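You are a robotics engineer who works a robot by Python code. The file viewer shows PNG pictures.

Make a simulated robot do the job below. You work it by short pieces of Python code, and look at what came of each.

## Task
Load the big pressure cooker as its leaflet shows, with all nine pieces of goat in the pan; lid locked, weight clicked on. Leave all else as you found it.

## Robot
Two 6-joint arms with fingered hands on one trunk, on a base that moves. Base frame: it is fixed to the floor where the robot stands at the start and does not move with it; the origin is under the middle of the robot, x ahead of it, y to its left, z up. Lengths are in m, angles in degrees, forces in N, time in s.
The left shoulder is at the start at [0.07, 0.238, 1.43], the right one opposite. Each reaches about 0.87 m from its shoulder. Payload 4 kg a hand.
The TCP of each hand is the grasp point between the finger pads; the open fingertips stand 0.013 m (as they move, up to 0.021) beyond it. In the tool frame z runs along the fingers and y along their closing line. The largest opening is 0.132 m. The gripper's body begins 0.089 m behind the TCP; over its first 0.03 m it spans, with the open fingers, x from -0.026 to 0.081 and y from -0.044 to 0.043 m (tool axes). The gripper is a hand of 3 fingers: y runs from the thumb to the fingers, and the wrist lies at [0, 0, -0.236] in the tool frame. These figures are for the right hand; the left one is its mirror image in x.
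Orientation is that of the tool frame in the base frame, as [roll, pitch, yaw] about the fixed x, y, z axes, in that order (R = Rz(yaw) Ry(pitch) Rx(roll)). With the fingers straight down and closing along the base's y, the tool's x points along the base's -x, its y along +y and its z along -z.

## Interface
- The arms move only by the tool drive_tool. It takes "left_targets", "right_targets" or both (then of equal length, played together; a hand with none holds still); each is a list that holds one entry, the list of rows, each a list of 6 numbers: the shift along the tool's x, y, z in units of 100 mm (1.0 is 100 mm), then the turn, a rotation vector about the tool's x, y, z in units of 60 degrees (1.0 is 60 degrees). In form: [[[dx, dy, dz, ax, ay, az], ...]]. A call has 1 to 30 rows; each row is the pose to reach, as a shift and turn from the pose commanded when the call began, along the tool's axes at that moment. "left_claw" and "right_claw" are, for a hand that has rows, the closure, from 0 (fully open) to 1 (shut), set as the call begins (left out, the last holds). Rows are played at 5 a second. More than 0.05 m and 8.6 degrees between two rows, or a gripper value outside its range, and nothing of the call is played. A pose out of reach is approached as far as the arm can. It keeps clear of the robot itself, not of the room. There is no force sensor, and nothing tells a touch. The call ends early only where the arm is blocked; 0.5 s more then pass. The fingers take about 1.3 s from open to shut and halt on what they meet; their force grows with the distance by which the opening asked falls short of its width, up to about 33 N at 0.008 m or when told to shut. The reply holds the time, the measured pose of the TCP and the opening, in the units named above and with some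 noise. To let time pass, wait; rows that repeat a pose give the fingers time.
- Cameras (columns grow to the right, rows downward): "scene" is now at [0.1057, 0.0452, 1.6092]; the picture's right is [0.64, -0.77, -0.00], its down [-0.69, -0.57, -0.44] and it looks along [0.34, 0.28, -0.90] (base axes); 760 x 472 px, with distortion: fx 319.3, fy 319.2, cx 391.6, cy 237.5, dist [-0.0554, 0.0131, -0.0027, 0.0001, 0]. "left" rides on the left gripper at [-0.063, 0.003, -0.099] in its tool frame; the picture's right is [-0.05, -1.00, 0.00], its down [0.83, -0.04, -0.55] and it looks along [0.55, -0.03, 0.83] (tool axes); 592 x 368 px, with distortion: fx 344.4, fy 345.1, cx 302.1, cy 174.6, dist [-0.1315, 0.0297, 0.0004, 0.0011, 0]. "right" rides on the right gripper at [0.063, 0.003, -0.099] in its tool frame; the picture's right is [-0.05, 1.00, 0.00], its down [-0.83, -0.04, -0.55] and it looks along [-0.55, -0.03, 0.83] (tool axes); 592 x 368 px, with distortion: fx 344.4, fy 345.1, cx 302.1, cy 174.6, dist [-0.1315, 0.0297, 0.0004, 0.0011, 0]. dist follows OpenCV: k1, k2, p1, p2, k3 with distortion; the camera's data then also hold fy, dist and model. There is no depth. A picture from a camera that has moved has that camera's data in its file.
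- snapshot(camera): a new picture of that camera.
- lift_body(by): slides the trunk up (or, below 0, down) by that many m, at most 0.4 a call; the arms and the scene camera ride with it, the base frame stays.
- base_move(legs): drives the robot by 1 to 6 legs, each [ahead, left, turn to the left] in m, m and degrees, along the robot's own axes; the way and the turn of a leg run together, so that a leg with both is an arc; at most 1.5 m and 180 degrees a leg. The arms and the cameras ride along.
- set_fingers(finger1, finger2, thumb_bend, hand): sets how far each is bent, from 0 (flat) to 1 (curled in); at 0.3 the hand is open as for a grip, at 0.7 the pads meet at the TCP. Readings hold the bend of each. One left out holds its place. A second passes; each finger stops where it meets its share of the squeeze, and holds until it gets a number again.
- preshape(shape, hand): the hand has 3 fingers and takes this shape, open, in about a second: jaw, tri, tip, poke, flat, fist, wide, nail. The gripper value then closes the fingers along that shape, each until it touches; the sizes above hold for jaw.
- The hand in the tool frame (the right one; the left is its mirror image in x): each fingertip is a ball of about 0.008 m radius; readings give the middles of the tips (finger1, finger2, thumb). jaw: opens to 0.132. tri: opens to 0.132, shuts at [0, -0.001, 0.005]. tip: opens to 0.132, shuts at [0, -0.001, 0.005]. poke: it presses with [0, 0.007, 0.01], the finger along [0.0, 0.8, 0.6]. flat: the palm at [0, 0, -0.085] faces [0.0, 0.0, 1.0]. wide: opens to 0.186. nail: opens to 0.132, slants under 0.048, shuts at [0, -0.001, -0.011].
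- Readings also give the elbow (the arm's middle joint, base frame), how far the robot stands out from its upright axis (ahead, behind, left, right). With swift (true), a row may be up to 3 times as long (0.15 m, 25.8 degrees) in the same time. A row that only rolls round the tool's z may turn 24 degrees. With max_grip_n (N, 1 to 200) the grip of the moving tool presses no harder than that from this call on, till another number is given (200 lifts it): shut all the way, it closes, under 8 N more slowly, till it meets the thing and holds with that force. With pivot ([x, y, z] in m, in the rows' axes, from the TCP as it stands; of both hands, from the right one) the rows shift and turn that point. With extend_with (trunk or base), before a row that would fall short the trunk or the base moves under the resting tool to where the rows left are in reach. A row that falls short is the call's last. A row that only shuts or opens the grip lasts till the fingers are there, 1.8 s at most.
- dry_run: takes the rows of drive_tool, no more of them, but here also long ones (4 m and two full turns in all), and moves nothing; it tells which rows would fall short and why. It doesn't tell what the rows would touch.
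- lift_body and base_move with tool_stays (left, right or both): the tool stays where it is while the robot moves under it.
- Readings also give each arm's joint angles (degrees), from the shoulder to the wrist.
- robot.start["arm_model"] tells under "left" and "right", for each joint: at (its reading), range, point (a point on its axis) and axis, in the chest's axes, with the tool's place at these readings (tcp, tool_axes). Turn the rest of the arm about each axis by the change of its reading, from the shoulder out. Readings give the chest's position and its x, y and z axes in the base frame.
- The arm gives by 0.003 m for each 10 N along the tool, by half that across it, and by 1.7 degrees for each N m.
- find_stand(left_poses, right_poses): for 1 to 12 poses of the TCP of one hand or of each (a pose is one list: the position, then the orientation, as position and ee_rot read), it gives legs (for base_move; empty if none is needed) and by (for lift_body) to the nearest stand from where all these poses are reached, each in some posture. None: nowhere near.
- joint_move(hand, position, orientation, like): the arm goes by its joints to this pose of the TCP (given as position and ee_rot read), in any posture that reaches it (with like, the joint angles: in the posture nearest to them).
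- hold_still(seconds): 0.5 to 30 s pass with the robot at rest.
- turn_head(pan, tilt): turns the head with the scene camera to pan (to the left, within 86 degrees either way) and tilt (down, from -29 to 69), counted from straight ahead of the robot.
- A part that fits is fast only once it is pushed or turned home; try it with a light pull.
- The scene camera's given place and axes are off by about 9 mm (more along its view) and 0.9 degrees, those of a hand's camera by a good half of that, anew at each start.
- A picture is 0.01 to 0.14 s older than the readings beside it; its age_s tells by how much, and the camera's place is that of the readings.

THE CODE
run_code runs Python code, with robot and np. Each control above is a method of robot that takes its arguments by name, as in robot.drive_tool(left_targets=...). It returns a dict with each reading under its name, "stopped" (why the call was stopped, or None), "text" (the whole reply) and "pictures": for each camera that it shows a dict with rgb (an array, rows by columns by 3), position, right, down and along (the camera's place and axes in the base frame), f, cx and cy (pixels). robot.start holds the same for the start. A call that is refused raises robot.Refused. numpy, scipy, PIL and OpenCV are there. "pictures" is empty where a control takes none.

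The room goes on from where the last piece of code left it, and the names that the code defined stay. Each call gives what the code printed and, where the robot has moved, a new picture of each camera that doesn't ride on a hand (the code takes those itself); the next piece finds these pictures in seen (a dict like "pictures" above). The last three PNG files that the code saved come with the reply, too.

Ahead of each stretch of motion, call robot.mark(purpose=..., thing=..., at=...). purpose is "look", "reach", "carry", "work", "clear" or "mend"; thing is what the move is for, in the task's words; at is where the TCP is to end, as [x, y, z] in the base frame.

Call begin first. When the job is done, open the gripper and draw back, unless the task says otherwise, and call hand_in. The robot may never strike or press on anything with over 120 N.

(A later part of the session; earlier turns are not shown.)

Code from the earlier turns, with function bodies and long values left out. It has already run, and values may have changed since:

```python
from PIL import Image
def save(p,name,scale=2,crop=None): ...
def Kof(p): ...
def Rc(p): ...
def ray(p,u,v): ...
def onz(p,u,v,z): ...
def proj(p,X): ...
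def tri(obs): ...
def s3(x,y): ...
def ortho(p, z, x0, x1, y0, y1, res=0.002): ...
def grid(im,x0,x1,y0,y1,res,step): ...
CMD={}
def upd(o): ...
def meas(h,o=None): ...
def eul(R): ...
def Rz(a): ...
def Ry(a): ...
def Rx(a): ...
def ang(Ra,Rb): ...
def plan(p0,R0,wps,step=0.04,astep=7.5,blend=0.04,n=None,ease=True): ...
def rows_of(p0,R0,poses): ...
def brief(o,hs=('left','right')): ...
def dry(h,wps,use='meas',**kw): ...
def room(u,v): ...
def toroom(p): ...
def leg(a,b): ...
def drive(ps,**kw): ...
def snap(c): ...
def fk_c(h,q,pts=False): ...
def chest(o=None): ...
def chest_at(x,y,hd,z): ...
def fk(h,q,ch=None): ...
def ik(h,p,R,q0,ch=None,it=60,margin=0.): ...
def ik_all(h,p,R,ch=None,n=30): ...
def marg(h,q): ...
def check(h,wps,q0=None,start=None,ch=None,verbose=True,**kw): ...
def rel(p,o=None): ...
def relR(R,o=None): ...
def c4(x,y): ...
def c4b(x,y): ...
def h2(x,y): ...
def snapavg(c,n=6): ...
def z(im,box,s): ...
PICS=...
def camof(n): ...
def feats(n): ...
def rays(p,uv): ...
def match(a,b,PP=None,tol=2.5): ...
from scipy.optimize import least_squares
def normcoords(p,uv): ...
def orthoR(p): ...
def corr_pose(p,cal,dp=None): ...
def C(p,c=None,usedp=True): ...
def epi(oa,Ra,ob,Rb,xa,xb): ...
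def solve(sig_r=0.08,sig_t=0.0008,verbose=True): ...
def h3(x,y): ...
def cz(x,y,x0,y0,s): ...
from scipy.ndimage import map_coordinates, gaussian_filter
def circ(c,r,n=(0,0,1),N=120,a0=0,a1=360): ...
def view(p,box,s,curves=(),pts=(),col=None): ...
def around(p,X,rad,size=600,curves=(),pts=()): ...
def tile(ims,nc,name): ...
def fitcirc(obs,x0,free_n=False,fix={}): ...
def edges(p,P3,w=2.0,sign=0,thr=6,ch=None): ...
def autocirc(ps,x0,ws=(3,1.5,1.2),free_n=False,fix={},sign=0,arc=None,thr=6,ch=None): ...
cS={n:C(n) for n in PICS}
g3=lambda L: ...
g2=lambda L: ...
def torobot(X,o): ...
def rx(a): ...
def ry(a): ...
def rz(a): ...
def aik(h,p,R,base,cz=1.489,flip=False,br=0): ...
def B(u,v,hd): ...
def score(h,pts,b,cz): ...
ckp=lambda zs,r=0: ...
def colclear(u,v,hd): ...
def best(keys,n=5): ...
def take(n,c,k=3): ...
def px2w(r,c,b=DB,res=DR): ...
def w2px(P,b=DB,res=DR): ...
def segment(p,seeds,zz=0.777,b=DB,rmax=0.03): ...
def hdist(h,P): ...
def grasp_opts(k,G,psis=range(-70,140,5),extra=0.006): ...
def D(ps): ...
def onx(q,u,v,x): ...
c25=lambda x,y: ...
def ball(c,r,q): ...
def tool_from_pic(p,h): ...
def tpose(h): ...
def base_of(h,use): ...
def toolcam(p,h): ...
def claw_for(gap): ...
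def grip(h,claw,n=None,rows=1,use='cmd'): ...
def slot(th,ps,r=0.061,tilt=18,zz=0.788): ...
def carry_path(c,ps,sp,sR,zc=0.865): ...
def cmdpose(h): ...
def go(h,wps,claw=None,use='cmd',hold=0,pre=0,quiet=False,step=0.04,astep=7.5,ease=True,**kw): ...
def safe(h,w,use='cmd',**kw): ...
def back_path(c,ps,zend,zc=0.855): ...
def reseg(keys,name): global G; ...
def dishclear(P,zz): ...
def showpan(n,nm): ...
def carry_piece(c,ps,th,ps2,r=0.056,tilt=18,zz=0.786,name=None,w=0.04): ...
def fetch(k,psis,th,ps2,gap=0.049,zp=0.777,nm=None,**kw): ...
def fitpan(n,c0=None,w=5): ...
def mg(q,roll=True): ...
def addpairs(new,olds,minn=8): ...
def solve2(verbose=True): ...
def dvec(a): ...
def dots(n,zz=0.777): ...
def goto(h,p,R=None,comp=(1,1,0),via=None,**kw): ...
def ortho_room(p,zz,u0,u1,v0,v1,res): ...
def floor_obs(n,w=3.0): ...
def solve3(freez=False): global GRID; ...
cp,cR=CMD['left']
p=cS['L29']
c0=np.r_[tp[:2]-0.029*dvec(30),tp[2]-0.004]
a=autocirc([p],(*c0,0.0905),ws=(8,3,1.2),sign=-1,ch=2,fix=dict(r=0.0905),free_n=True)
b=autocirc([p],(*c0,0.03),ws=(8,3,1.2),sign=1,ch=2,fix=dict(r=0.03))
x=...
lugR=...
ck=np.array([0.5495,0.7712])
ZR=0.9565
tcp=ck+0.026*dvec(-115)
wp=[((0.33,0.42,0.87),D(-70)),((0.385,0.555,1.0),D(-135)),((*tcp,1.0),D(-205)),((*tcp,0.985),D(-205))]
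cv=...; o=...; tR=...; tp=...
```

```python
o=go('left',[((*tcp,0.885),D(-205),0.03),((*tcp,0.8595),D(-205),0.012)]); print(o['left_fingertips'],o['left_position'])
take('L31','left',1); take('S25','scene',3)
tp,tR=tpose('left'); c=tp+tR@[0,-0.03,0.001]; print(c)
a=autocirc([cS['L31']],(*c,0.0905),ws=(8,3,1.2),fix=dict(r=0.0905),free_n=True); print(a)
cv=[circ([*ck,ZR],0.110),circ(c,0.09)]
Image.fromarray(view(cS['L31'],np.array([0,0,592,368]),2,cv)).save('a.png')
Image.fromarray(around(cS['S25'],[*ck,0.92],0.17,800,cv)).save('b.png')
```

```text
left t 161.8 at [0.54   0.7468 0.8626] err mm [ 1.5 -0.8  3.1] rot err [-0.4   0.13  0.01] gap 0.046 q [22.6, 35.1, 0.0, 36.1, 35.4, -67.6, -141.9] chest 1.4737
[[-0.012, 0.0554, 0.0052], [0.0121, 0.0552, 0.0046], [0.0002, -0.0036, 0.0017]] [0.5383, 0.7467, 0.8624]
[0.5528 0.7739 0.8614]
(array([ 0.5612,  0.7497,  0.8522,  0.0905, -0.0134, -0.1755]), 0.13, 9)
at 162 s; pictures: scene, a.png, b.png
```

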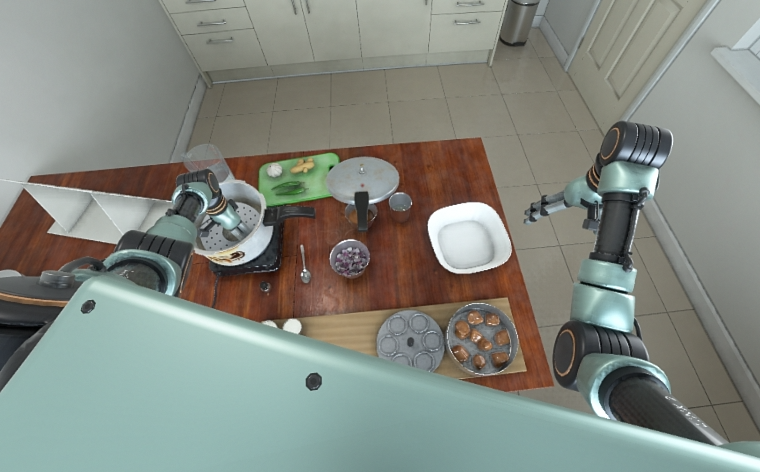

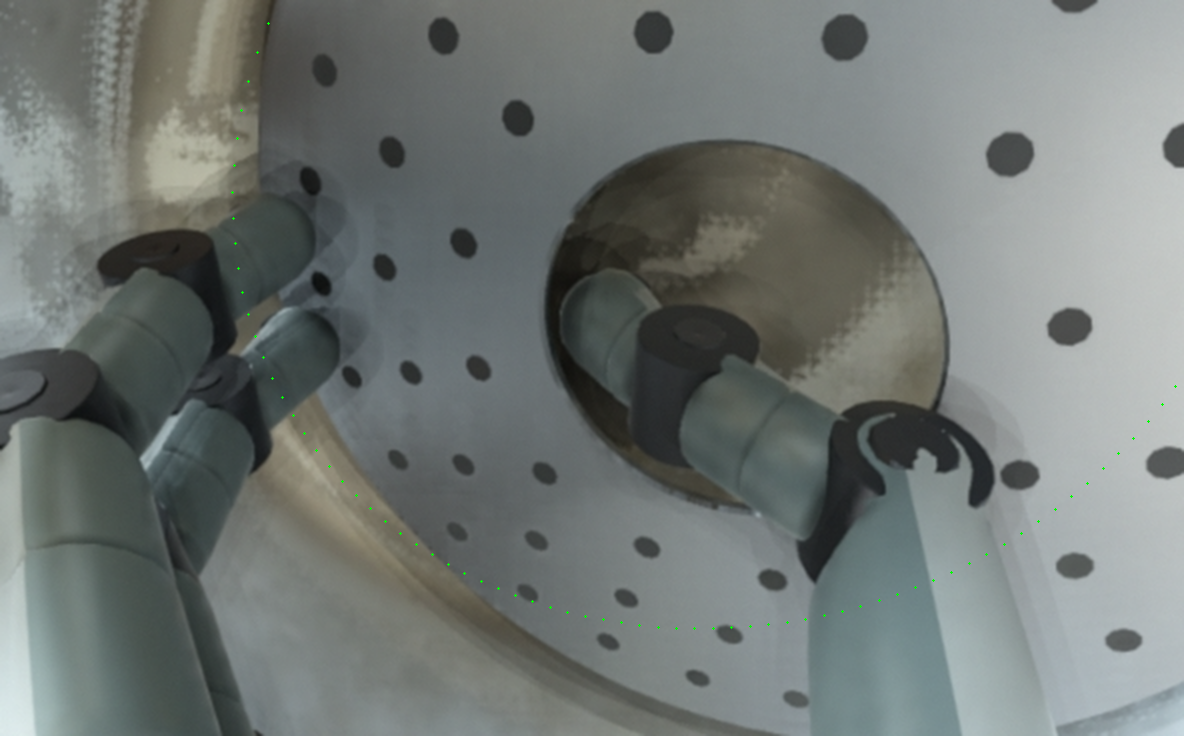

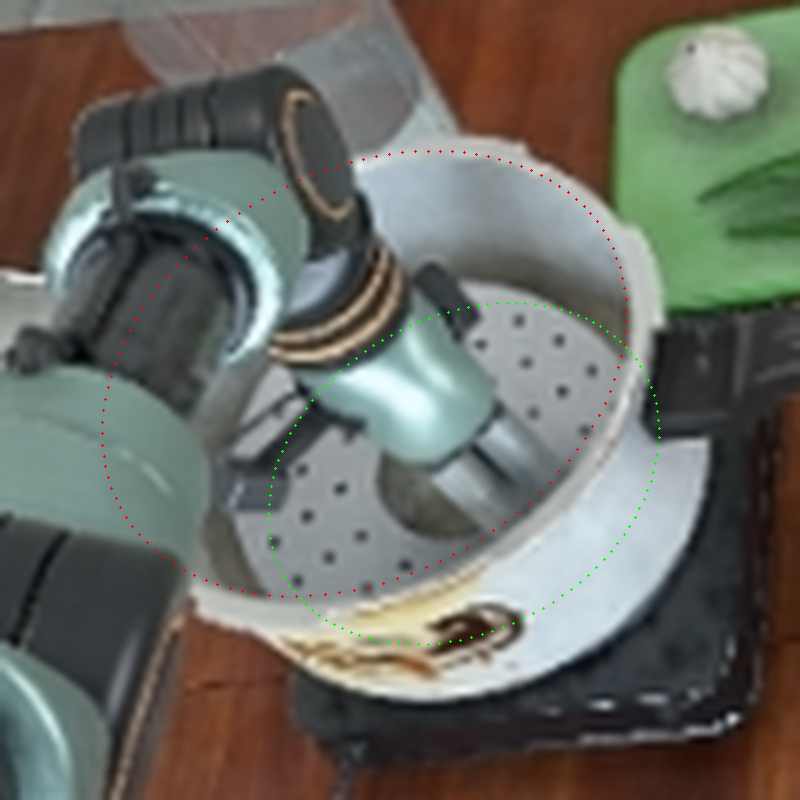

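```python
robot.mark(purpose='clear',thing='trivet',at=[*map(float,tcp),1.0])
o=upd(robot.set_fingers(thumb_bend=0.67,hand='left')); print(o['left_fingertips'])
take('L32','left',1)
o=go('left',[((*tcp,0.885),D(-205),0.008),((*(tcp+[0.002,0.004]),0.92),D(-205),0.025)]); print(o['left_fingertips'],o['left_position'])
take('L33','left',1); take('S26','scene',3)
Image.fromarray(np.vstack([z(PICS[n]['rgb'],(0,0,592,368),2) for n in('L32','L33')])).save('a.png')
Image.fromarray(around(cS['S26'],[*ck,0.92],0.17,800,[circ([*ck,ZR],0.110),circ([*ck,0.8585],0.09)])).save('b.png')
```

```text
[[-0.012, 0.0554, 0.0052], [0.0121, 0.0552, 0.0046], [0.0002, -0.0143, 0.0035]]
left t 164.6 at [0.542  0.7513 0.9197] err mm [ 1.5 -0.4 -0.3] rot err [0.07 0.23 0.13] gap 0.0558 q [14.9, 40.7, 0.0, 54.7, 40.0, -77.6, -134.1] chest 1.4737
[[-0.012, 0.0554, 0.0052], [0.0119, 0.0523, 0.0058], [0.0002, -0.0143, 0.0035]] [0.5415, 0.7532, 0.9187]
at 165 s; pictures: scene, a.png, b.png
```

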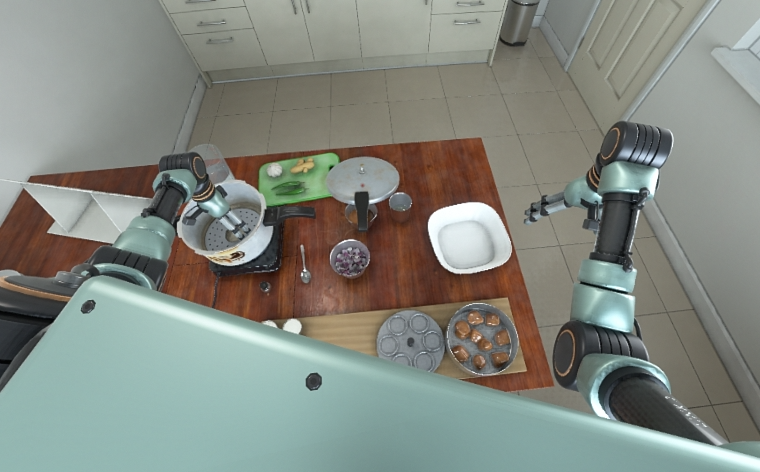

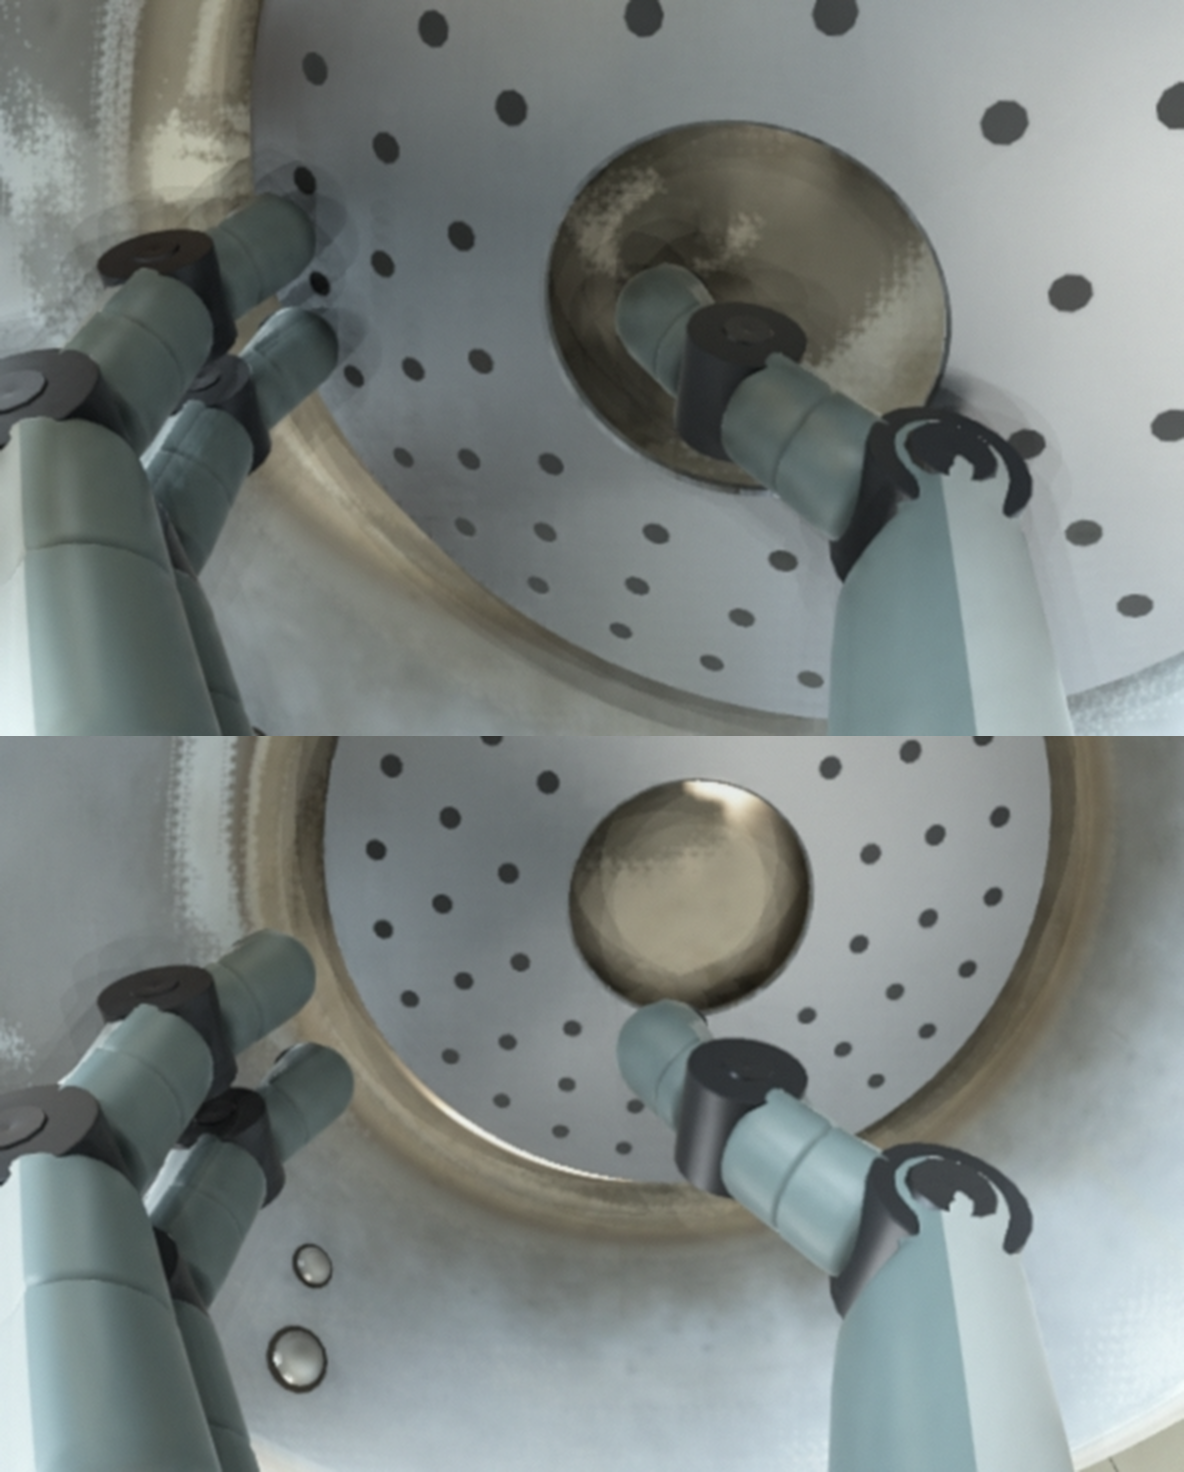

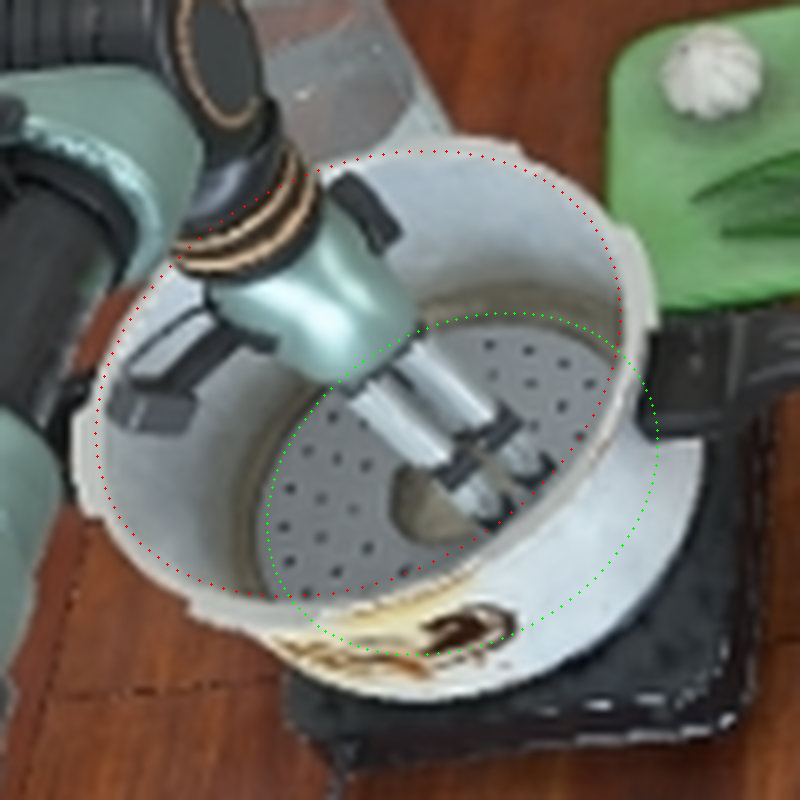

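```python
wp=[((0.541,0.752,0.99),D(-200)),((0.46,0.69,1.05),D(-150))]
if safe('left',wp,astep=8):
    go('left',wp,astep=8,claw=0.0 if False else None)
    take('L34','left',3); take('S27','scene',4)
    b=(0.38,0.72,0.55,0.95)
    Image.fromarray(np.hstack([grid(ortho(cS[n],ZR,*b,0.0005),*b,0.0005,0.05) for n in('L34','R6')])).save('a.png')
    Image.fromarray(view(cS['L34'],np.array([0,0,592,368]),2.5,[circ([*ck,ZR],0.110),circ([*ck,ZR],0.1215),circ([*ck,0.8585],0.09)])).save('b.png')
a=autocirc([cS['L33']],(*ck,0.8585,0.0905),ws=(12,4,1.2),fix=dict(r=0.0905),sign=-1,ch=2); print(a)
```

```text
rows 10 worst 0.0001 margin 28.7 maxjump 12.4 q_end [-29.  85.   0. 103.  78. -63. -42.]
left t 167.5 at [0.4625 0.6903 1.0499] err mm [ 2.5  0.3 -0.1] rot err [ 0.04 -0.09 -0.09] gap 0.0558 q [-34.8, 92.0, 0.0, 103.4, 82.6, -55.6, -40.3] chest 1.4758
(array([0.5474, 0.7759, 0.8558, 0.0905]), 0.21, 52)
at 168 s; pictures: scene, a.png, b.png
```

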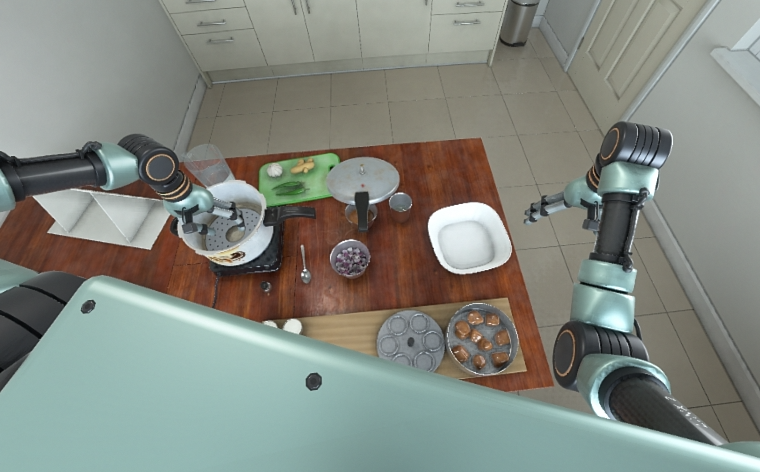

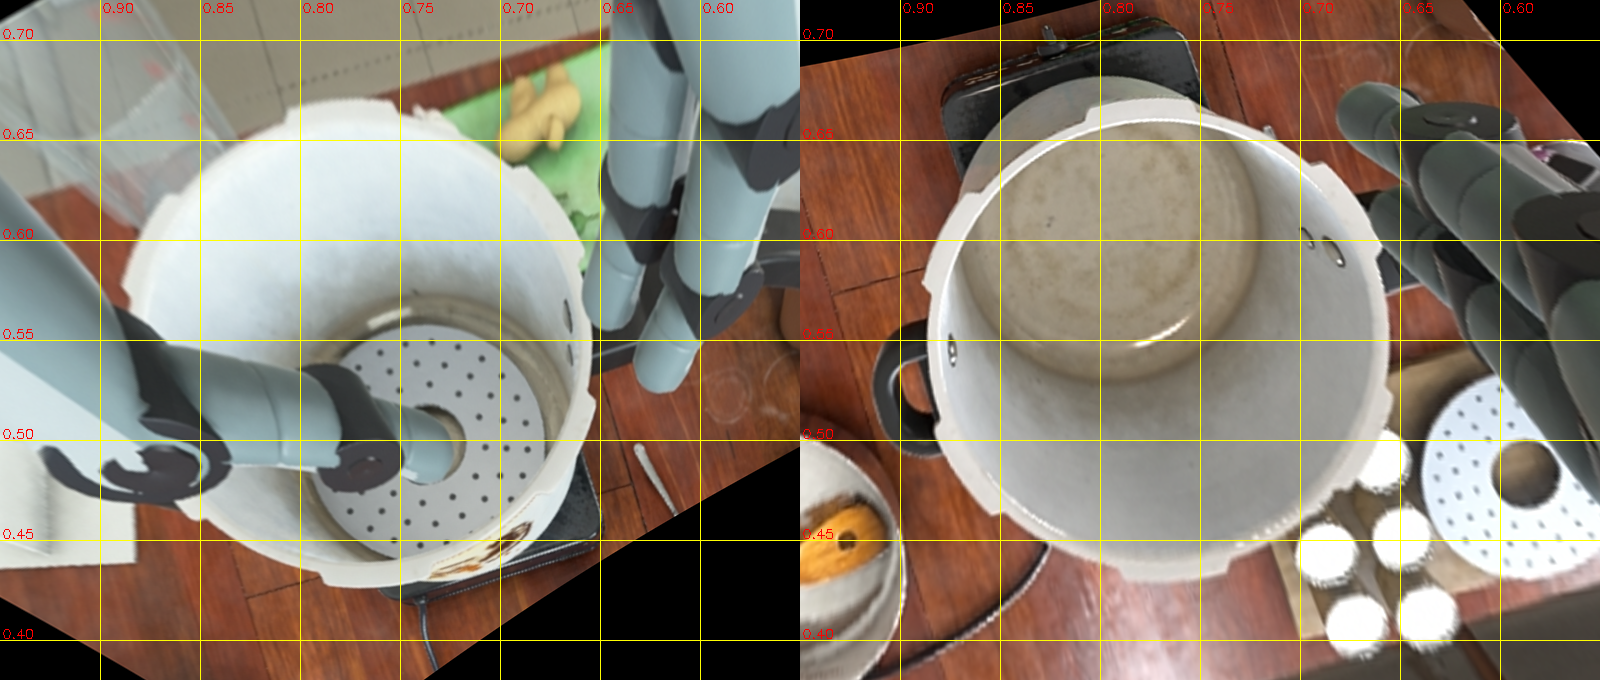

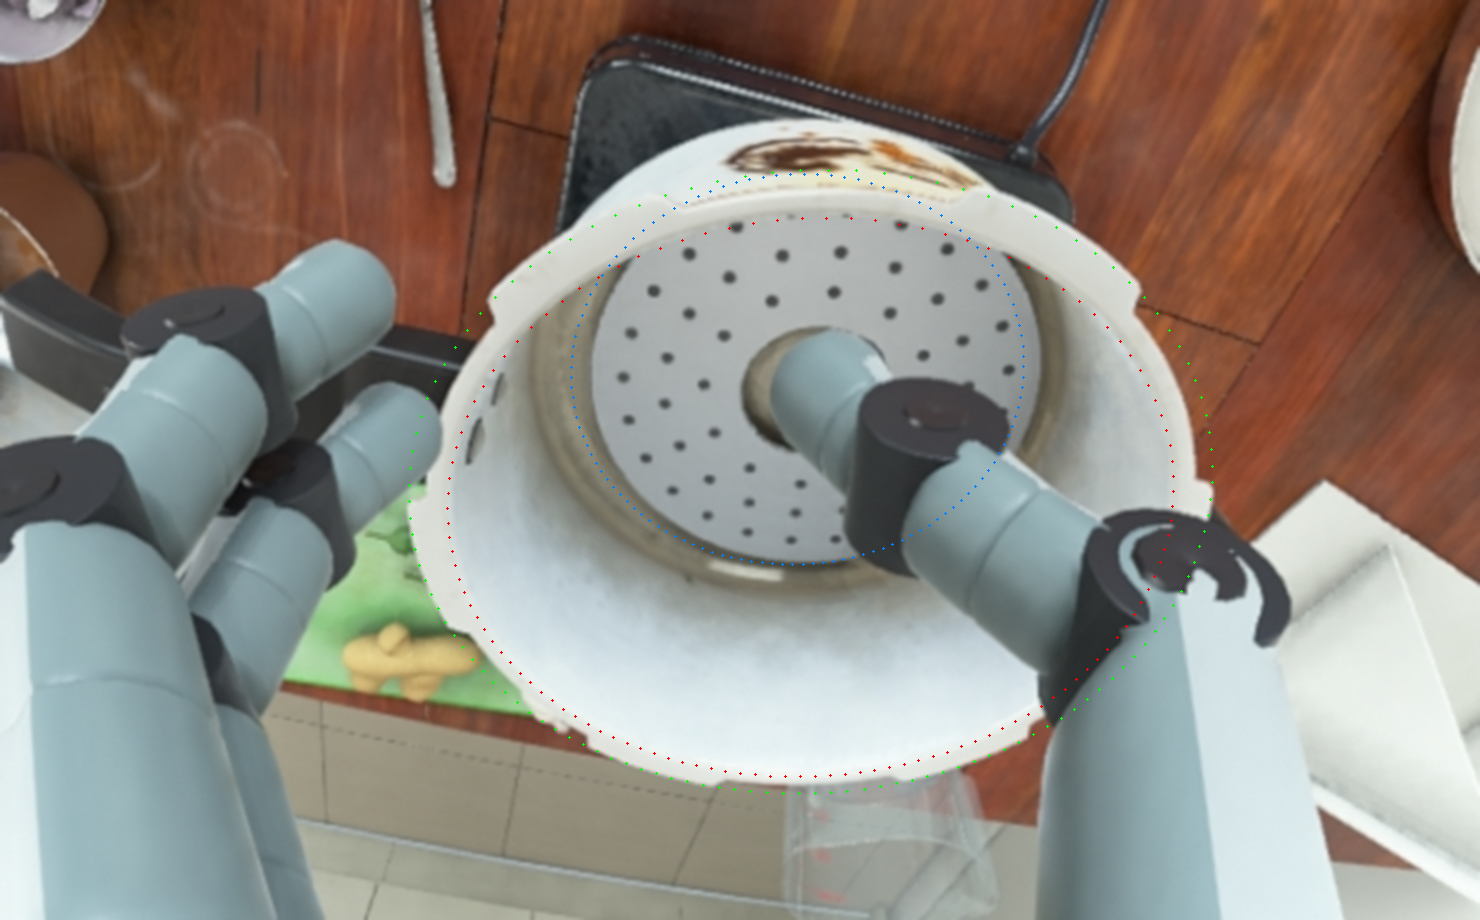

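```python
print(autocirc([cS['L33'],cS['L34'],cS['S27']],(0.5474,0.7759,0.857,0.0905),ws=(2,1.2),sign=-1,ch=2,free_n=True))
tp=rel((0.345,0.21,0.92)); tR=relR(D(-180))
wp=[(rel((0.38,0.36,1.02)),D(-165)),(tp,tR)]
print(check('left',wp,q0=[-29,84,0,103,78,-63,-42],start=CMD['left']))
if safe('left',wp,astep=8):
    robot.mark(purpose='reach',thing='pan',at=[0.3945,0.0246,0.81])
    go('left',wp,astep=8,claw=0.0)
```

```text
(array([ 0.5456,  0.7776,  0.8574,  0.0898, -0.0111,  0.0267]), 0.3, 168)
rows 11 worst 0.0001 margin 11.0 maxjump 10.6 q_end [-13.  -6.   0. 108.  -6. -95. -92.]
(np.True_, array([-13.1432,  -5.7058,   0.    , 108.18  ,  -5.5985, -94.9509,
       -91.803 ]), np.float64(10.996203715054236))
rows 10 worst 0.3523 margin 0.0 maxjump 36.6 q_end [-66. 147.   0. 117. -16. -22. 106.]
left t 170.8 at [0.4273 0.3891 0.9201] err mm [1.3 0.  0.1] rot err [0.08 0.28 0.17] gap 0.1306 q [-13.4, -5.4, 0.0, 108.9, -5.3, -95.6, -91.7] chest 1.4749
at 171 s; pictures: scene
```

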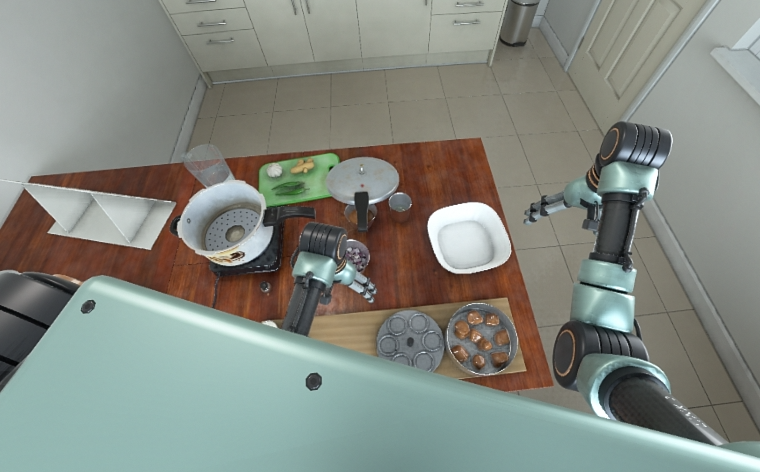

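```python
take('S28','scene',6)
def fitcooker(ns,c0,a0,zr=None,ws=(3,1.5,1.2),freez=False):
    """outer outline of the rim: six lugs (r 0.1215) and the rim between them (r 0.1155)"""
    x=np.array([*c0,zr or ZR,0.1213,0.1155])
    for w in ws:
        data=[]
        for n in ns:
            p=cS[n]
            for k in range(6):
                for j,(a,b) in enumerate(((-9,9),(16,44))):
                    P=circ(x[:3],x[3+j],N=12,a0=a0+60*k+a,a1=a0+60*k+b); uv=proj(p,P); cen=proj(p,x[:3])[0]
                    im=p['rgb'].astype(float); tg=np.gradient(uv,axis=0); tg/=np.linalg.norm(tg,axis=1,keepdims=True); nr=np.c_[tg[:,1],-tg[:,0]]; nr*=np.sign(((uv-cen)*nr).sum(1))[:,None]
                    ts=np.arange(-w-.5,w+.51,0.1); e=[]
                    for c,n_ in zip(uv,nr):
                        if not(3<c[0]<im.shape[1]-4 and 3<c[1]<im.shape[0]-4): continue
                        q=c+ts[:,None]*n_; pr=map_coordinates(im[...,2],[q[:,1],q[:,0]],order=1); g=gaussian_filter(pr[:-10]-pr[10:],2); i=g.argmax()
                        if g[i]>22 and 0<i<len(g)-1 and pr[:8].mean()>140: e.append(c+ts[i+5]*n_)
                    if e: data.append((j,p['position'],rays(p,e),p['f']))
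        def f(y):
            zz=y[4] if freez else x[2]; res=[]
            for j,o_,r,ff in data:
                t=(zz-o_[2])/r[:,2]; X=o_+r*t[:,None]; res.append((np.linalg.norm(X[:,:2]-y[:2],axis=1)-y[2+j])*ff/t*np.abs(r[:,2]))
            res.append([(y[2]-0.1213)/0.001,(y[3]-0.1155)/0.001,(y[4]-x[2])/0.01]); return np.concatenate(res)
        s=least_squares(f,[x[0],x[1],x[3],x[4],x[2]],loss='soft_l1',f_scale=0.4,x_scale=0.001); x=np.array([s.x[0],s.x[1],s.x[4] if freez else x[2],s.x[2],s.x[3]])
    return x,round(float(np.median(abs(s.fun))),2),len(s.fun)
print('before',fitcooker(['R6','L22','S23','S8','S5','S7','S4'],ck,4.7,freez=True))
for ns in(['L34'],['S28'],['S23'],['R6']): print(ns,fitcooker(ns,ck,4.7))
print('now',fitcooker(['L34','S28','S27'],ck,4.7,freez=True))
for n in('L33','L34','S28'): print(n,autocirc([cS[n]],(0.546,0.777,0.8575,0.0903),ws=(2,1.2),sign=-1,ch=2,fix=dict(z=0.8575,r=0.0903)),autocirc([cS[n]],(0.546,0.777,0.8575,0.03),ws=(3,1.2),sign=1,ch=2,fix=dict(z=0.8575,r=0.03)))
```

```text
before (array([0.5481, 0.77  , 0.9539, 0.1227, 0.1168]), 0.14, 777)
['L34'] (array([0.5485, 0.7705, 0.9565, 0.1223, 0.1162]), 0.16, 107)
['S28'] (array([0.5468, 0.7674, 0.9565, 0.1226, 0.1164]), 0.08, 125)
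['S23'] (array([0.5468, 0.7674, 0.9565, 0.1225, 0.1164]), 0.09, 123)
['R6'] (array([0.55  , 0.7709, 0.9565, 0.1213, 0.1155]), 0.15, 134)
now (array([0.5493, 0.771 , 0.955 , 0.123 , 0.117 ]), 0.32, 310)
L33 (array([0.5459, 0.7771, 0.8575, 0.0903]), 0.34, 25) (array([0.546 , 0.7768, 0.8575, 0.03  ]), 0.22, 100)
L34 (array([0.5445, 0.7777, 0.8575, 0.0903]), 0.15, 59) (array([0.5443, 0.7769, 0.8575, 0.03  ]), 0.22, 74)
S28 (array([0.5429, 0.7738, 0.8575, 0.0903]), 0.15, 72) (array([0.5431, 0.774 , 0.8575, 0.03  ]), 0.08, 107)
at 171 s; pictures: none, as the robot has not moved
```

```python
ck=np.array([0.5487,0.7704]); ZR=0.955
PANc=autocirc([cS['S28'],cS['S23'],cS['L21']],(0.3945,0.0246,0.8236,0.0922),ws=(2,1.2),thr=10); print(PANc)
hd=-13.3; bxy=PANc[0][:2]-Rz(hd)[:2,:2]@np.array([0.345,0.21]); print(toroom(bxy))
drive([(*bxy,hd)])
o=upd(robot.preshape(shape='wide',hand='left')); print(o['left_fingertips'],o['left_finger_gap'],o['left_bend'])
take('L35','left',2); take('S29','scene',3)
r=autocirc([cS['L35'],cS['S29'],cS['S28']],PANc[0],ws=(3,1.2),thr=10); print(r)
Image.fromarray(view(cS['L35'],np.array([0,0,592,368]),2.5,[circ(r[0][:3],r[0][3])])).save('a.png')
Image.fromarray(around(cS['S29'],r[0][:3]+[0,0,0.07],0.2,900,[circ(r[0][:3],r[0][3])])).save('b.png')
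```

```text
(array([0.3958, 0.0228, 0.8241, 0.0912]), 0.27, 282)
[-0.0181 -0.1012]
legs [[-0.013, -0.308, -9.9]]
t 173.4 stopped None base [0.0118, -0.1041, -12.9] chestz 1.4752
  left [0.3957, 0.0222, 0.9206] [-179.9, 0.2, -12.9] gap 0.1306 q [-13.4, -5.4, 0.0, 108.8, -5.3, -95.4, -91.6]
  right [0.4948, -0.4685, 1.0858] [179.7, 2.8, 166.8] gap 0.1322 q [27.0, 0.8, 0.0, 90.6, 1.1, -114.6, -89.8]
[[-0.0119, 0.1019, -0.0128], [0.0122, 0.1018, -0.0121], [0.0002, -0.1027, -0.0146]] 0.1857 [0.03, 0.02, 0.0]
(array([0.3964, 0.0232, 0.8241, 0.0913]), 0.28, 248)
at 174 s; pictures: scene, a.png, b.png
```

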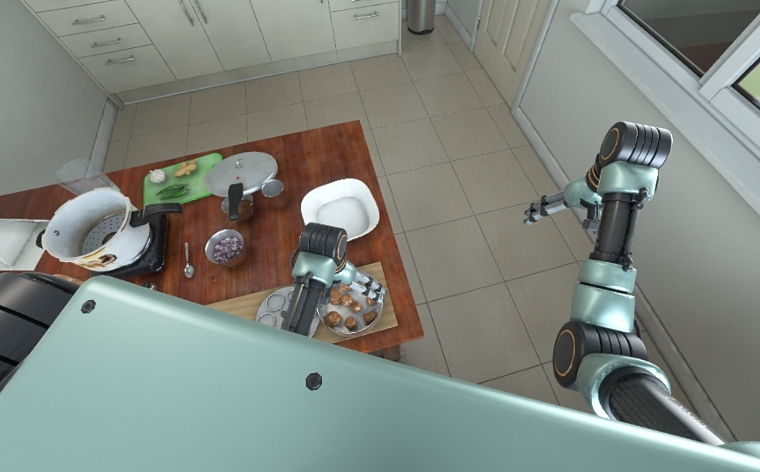

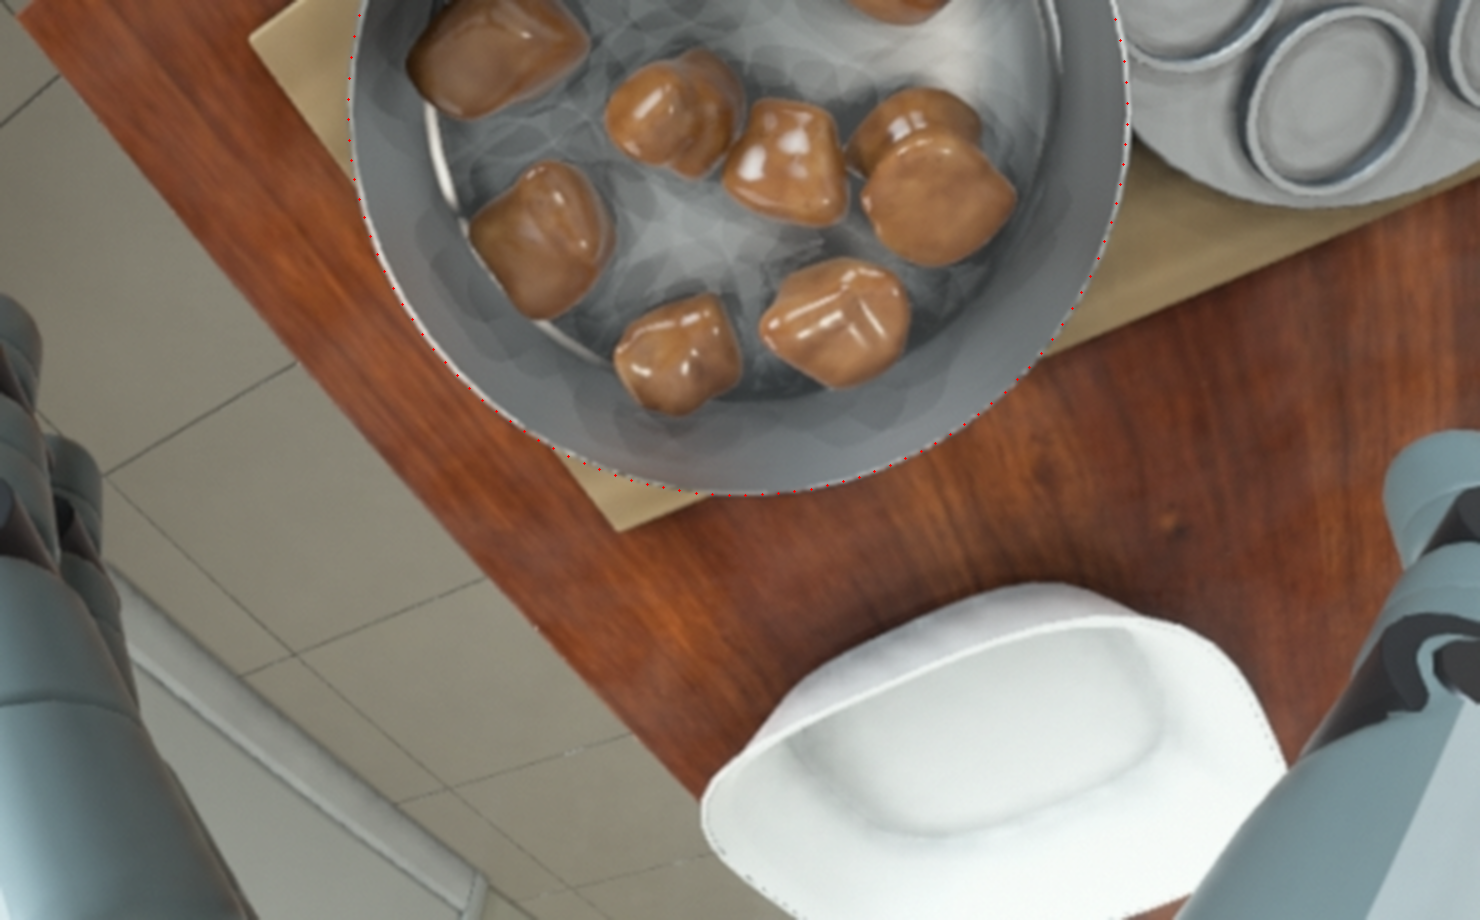

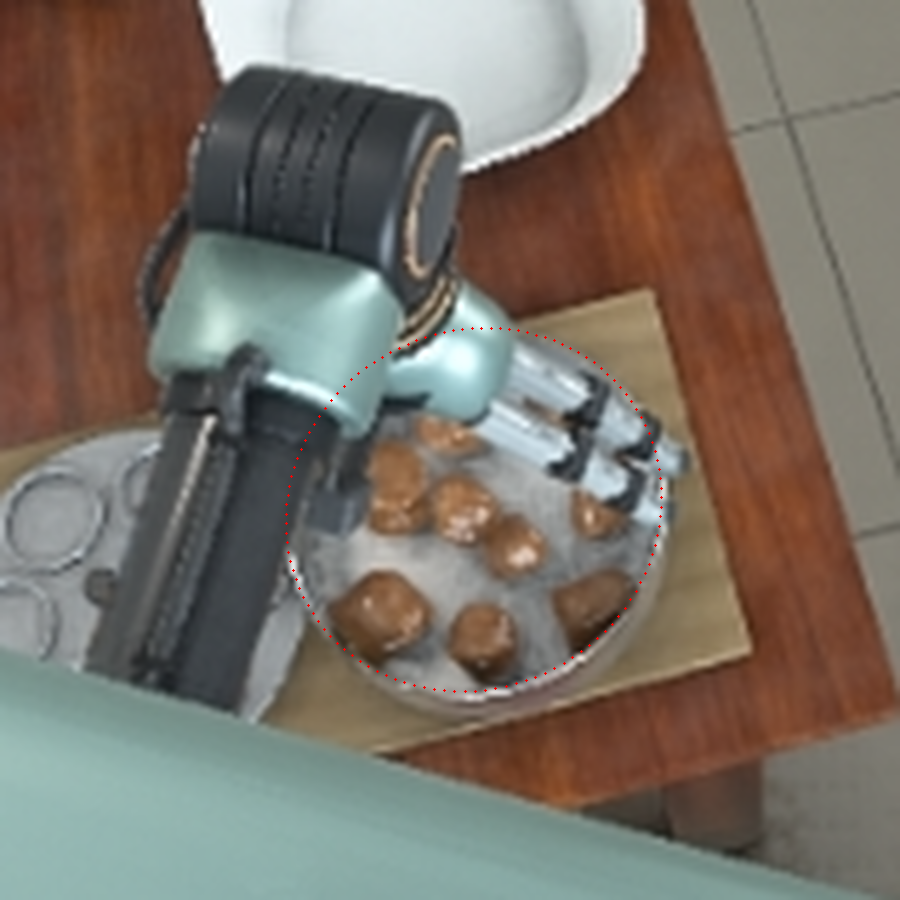

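```python
PC=r[0][:2].copy(); psP=167.1
o=go('left',[((*PC,0.84),D(psP),0.03),((*PC,0.811),D(psP),0.02)],claw=0.29,pre=1,max_grip_n=200); print(o['left_fingertips'],o['left_bend'])
take('L36','left',1)
o=grip('left',0.12); print(o['left_bend'],tpose('left')[0])
take('L37','left',1)
tile([z(PICS[n]['rgb'],(0,0,592,368),1.5) for n in('L36','L37')],2,'a.png')
```

```text
left t 177.1 at [0.3959 0.022  0.8118] err mm [-0.6 -1.2  0.8] rot err [ 0.05  0.29 -0.06] gap 0.1314 q [-10.0, -3.5, 0.0, 85.8, -3.5, -75.9, -89.6] chest 1.4762
[[-0.0119, 0.0755, 0.0055], [0.0114, 0.0737, 0.0049], [-0.0001, -0.0755, 0.0036]] [0.29, 0.3, 0.3]
 grip: t 178.8 gap 0.1534 tips [[-0.0114, 0.0821, 0.0015], [0.0123, 0.0822, -0.0004], [0.0001, -0.0759, 0.0001]] 
[0.23, 0.23, 0.31] [0.397  0.0238 0.8114]
at 179 s; pictures: scene, a.png
```

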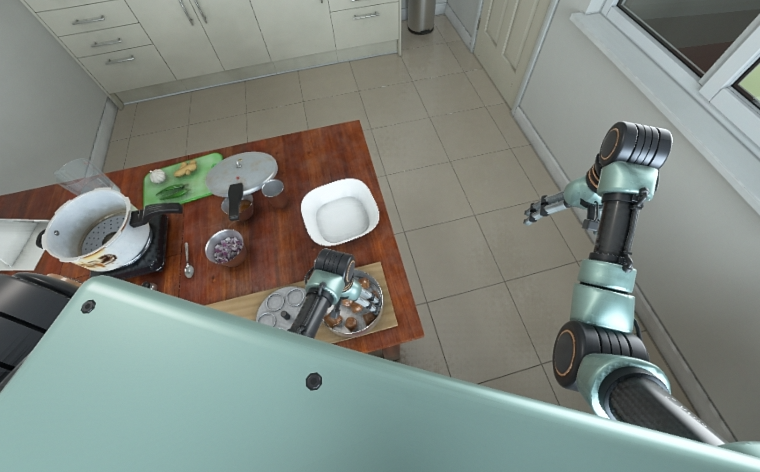

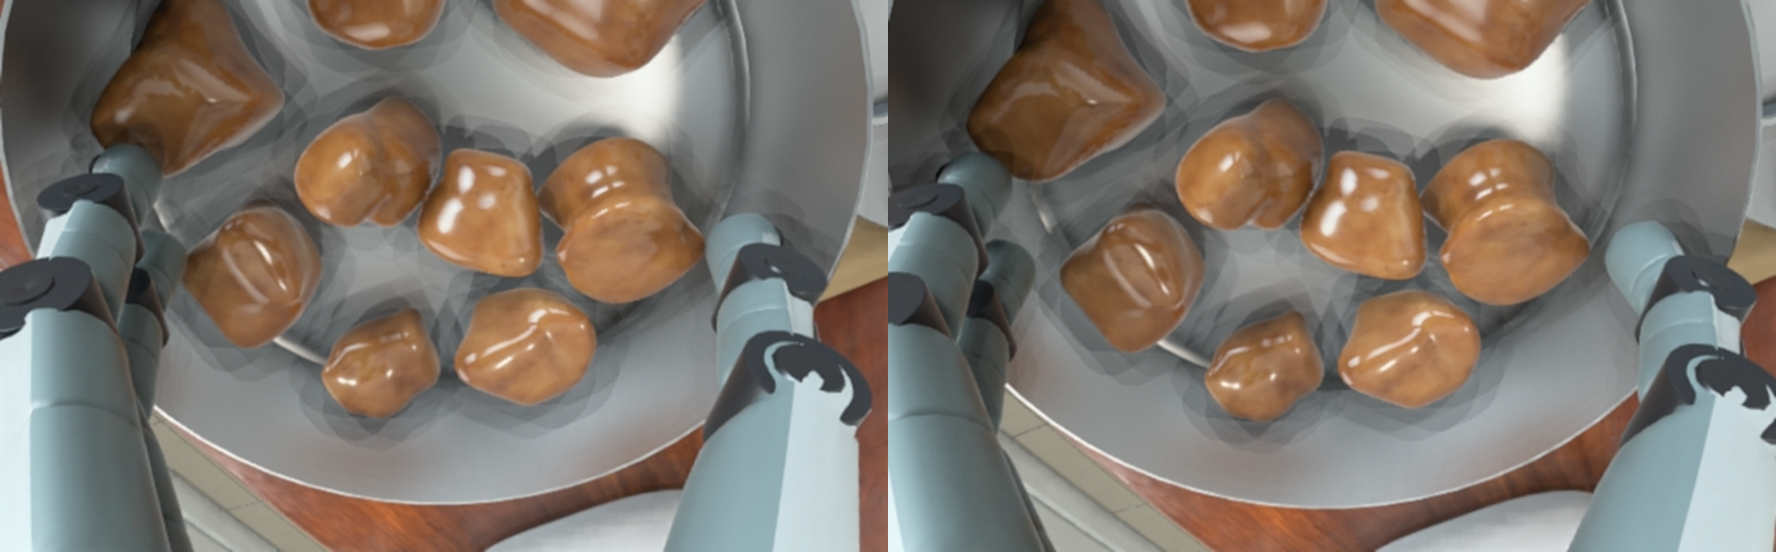

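```python
def panintool(n,c0=(0,0.003,-0.012)):
    tp,tR=tool_from_pic(PICS[n],'left'); c=tp+tR@np.array(c0)
    a=autocirc([cS[n]],(*c,0.0913),ws=(8,3,1.2),fix=dict(r=0.0913),free_n=True,thr=10)
    nn=np.array([*a[0][4:],1]); return (tR.T@(a[0][:3]-tp)).round(4),np.degrees(np.arctan(a[0][4:])).round(1),a[0][:3],a[1:]
print(panintool('L37'))
cp,cR=CMD['left']
robot.mark(purpose='carry',thing='pan',at=[*map(float,ck),0.902])
o=go('left',[(cp+[0.0005,-0.002,0.02],cR)],step=0.008); print(o['left_fingertips'],o['left_bend'])
take('L38','left',1); print(panintool('L38'))
tile([z(PICS[n]['rgb'],(0,0,592,368),1.5) for n in('L37','L38')],2,'a.png')
```

```text
(array([ 0.0013,  0.0009, -0.0124]), array([ 0.7, -0.1]), array([0.3981, 0.0225, 0.8239]), (0.06, 54))
left t 180.3 at [0.4    0.0205 0.8299] err mm [ 3.  -0.7 -1.1] rot err [ 0.06  0.24 -0.07] gap 0.1496 q [-10.8, -4.1, 0.0, 90.0, -4.1, -79.3, -89.9] chest 1.4751
[[-0.0116, 0.0762, 0.0063], [0.012, 0.0761, 0.0063], [0.0, -0.0811, -0.0022]] [0.27, 0.27, 0.04]
(array([ 0.0067,  0.0172, -0.0168]), array([ 6. , -8.5]), array([0.4027, 0.0024, 0.8468]), (0.12, 25))
at 180 s; pictures: scene, a.png
```

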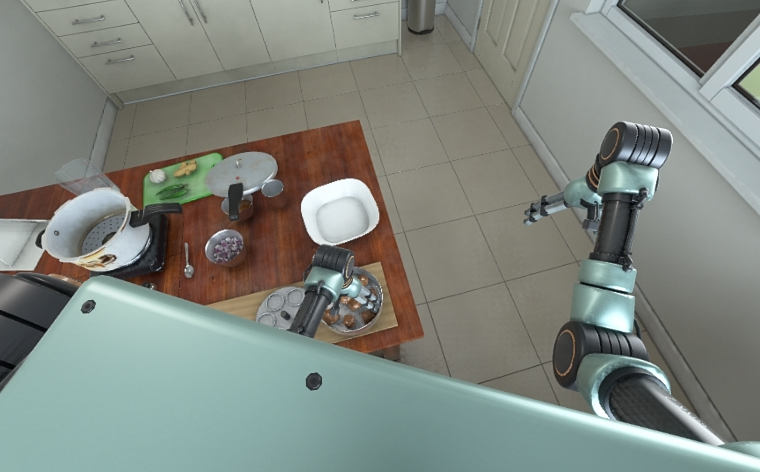

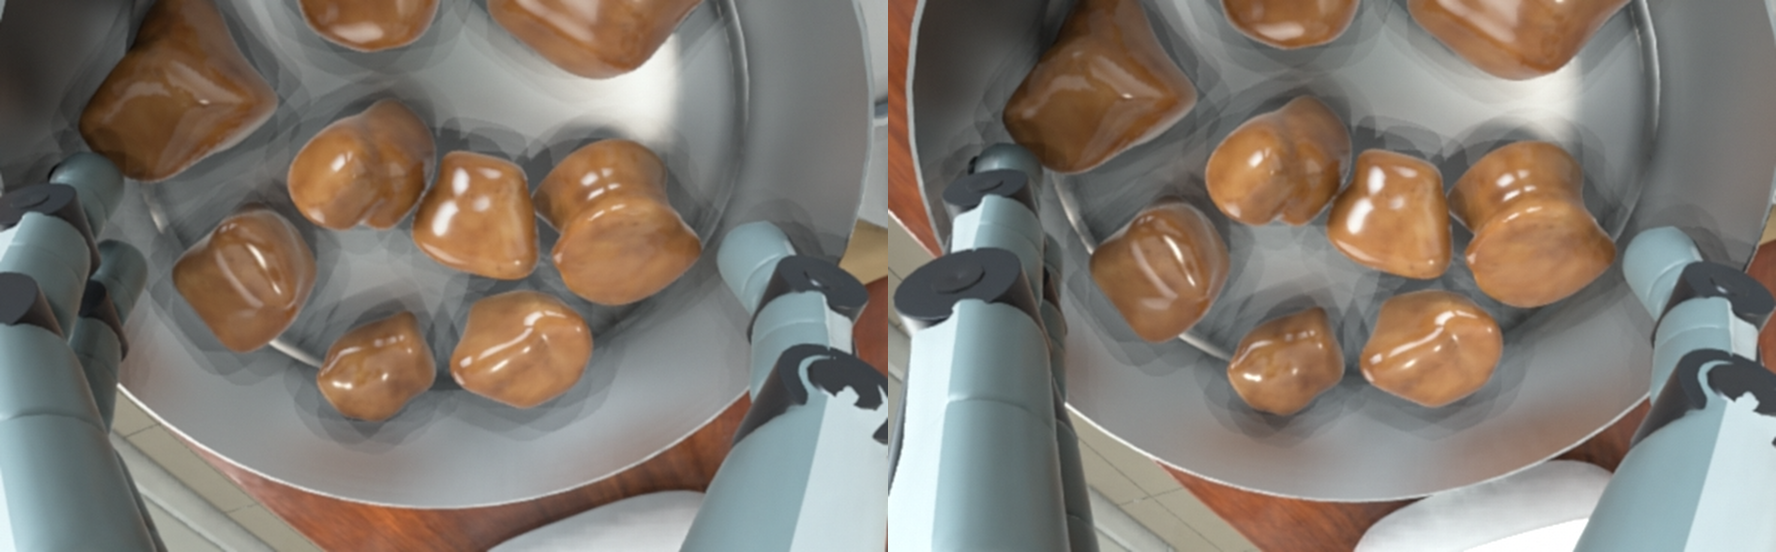

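```python
print(panintool('L38',(0.001,-0.005,-0.009)))
o=upd(robot.hold_still(seconds=1.0)); print(o['left_fingertips'],o['left_bend'])
take('L39','left',1); a=panintool('L39',(0.001,-0.005,-0.009)); print(a)
take('S30','scene',3); print(autocirc([cS['S30']],(*a[2],0.0913),ws=(3,1.2),fix=dict(r=0.0913),thr=10))
Image.fromarray(view(cS['L39'],np.array([0,0,592,368]),2.5,[circ(a[2],0.0913,(*np.tan(np.radians(a[1])),1))])).save('a.png')
Image.fromarray(around(cS['S30'],a[2],0.15,800)).save('b.png')
```

```text
(array([-0.0009, -0.0034, -0.0104]), array([-0.3, -1.6]), array([0.3999, 0.0242, 0.8405]), (0.14, 47))
[[-0.0116, 0.0762, 0.0063], [0.0123, 0.0764, 0.0054], [0.0, -0.0811, -0.0022]] [0.26, 0.26, 0.04]
(array([-0.0006, -0.0035, -0.0103]), array([-0.2, -1.7]), array([0.397 , 0.0246, 0.8387]), (0.1, 47))
(array([0.3999, 0.0257, 0.8288, 0.0913]), 0.26, 87)
at 184 s; pictures: scene, a.png, b.png
```

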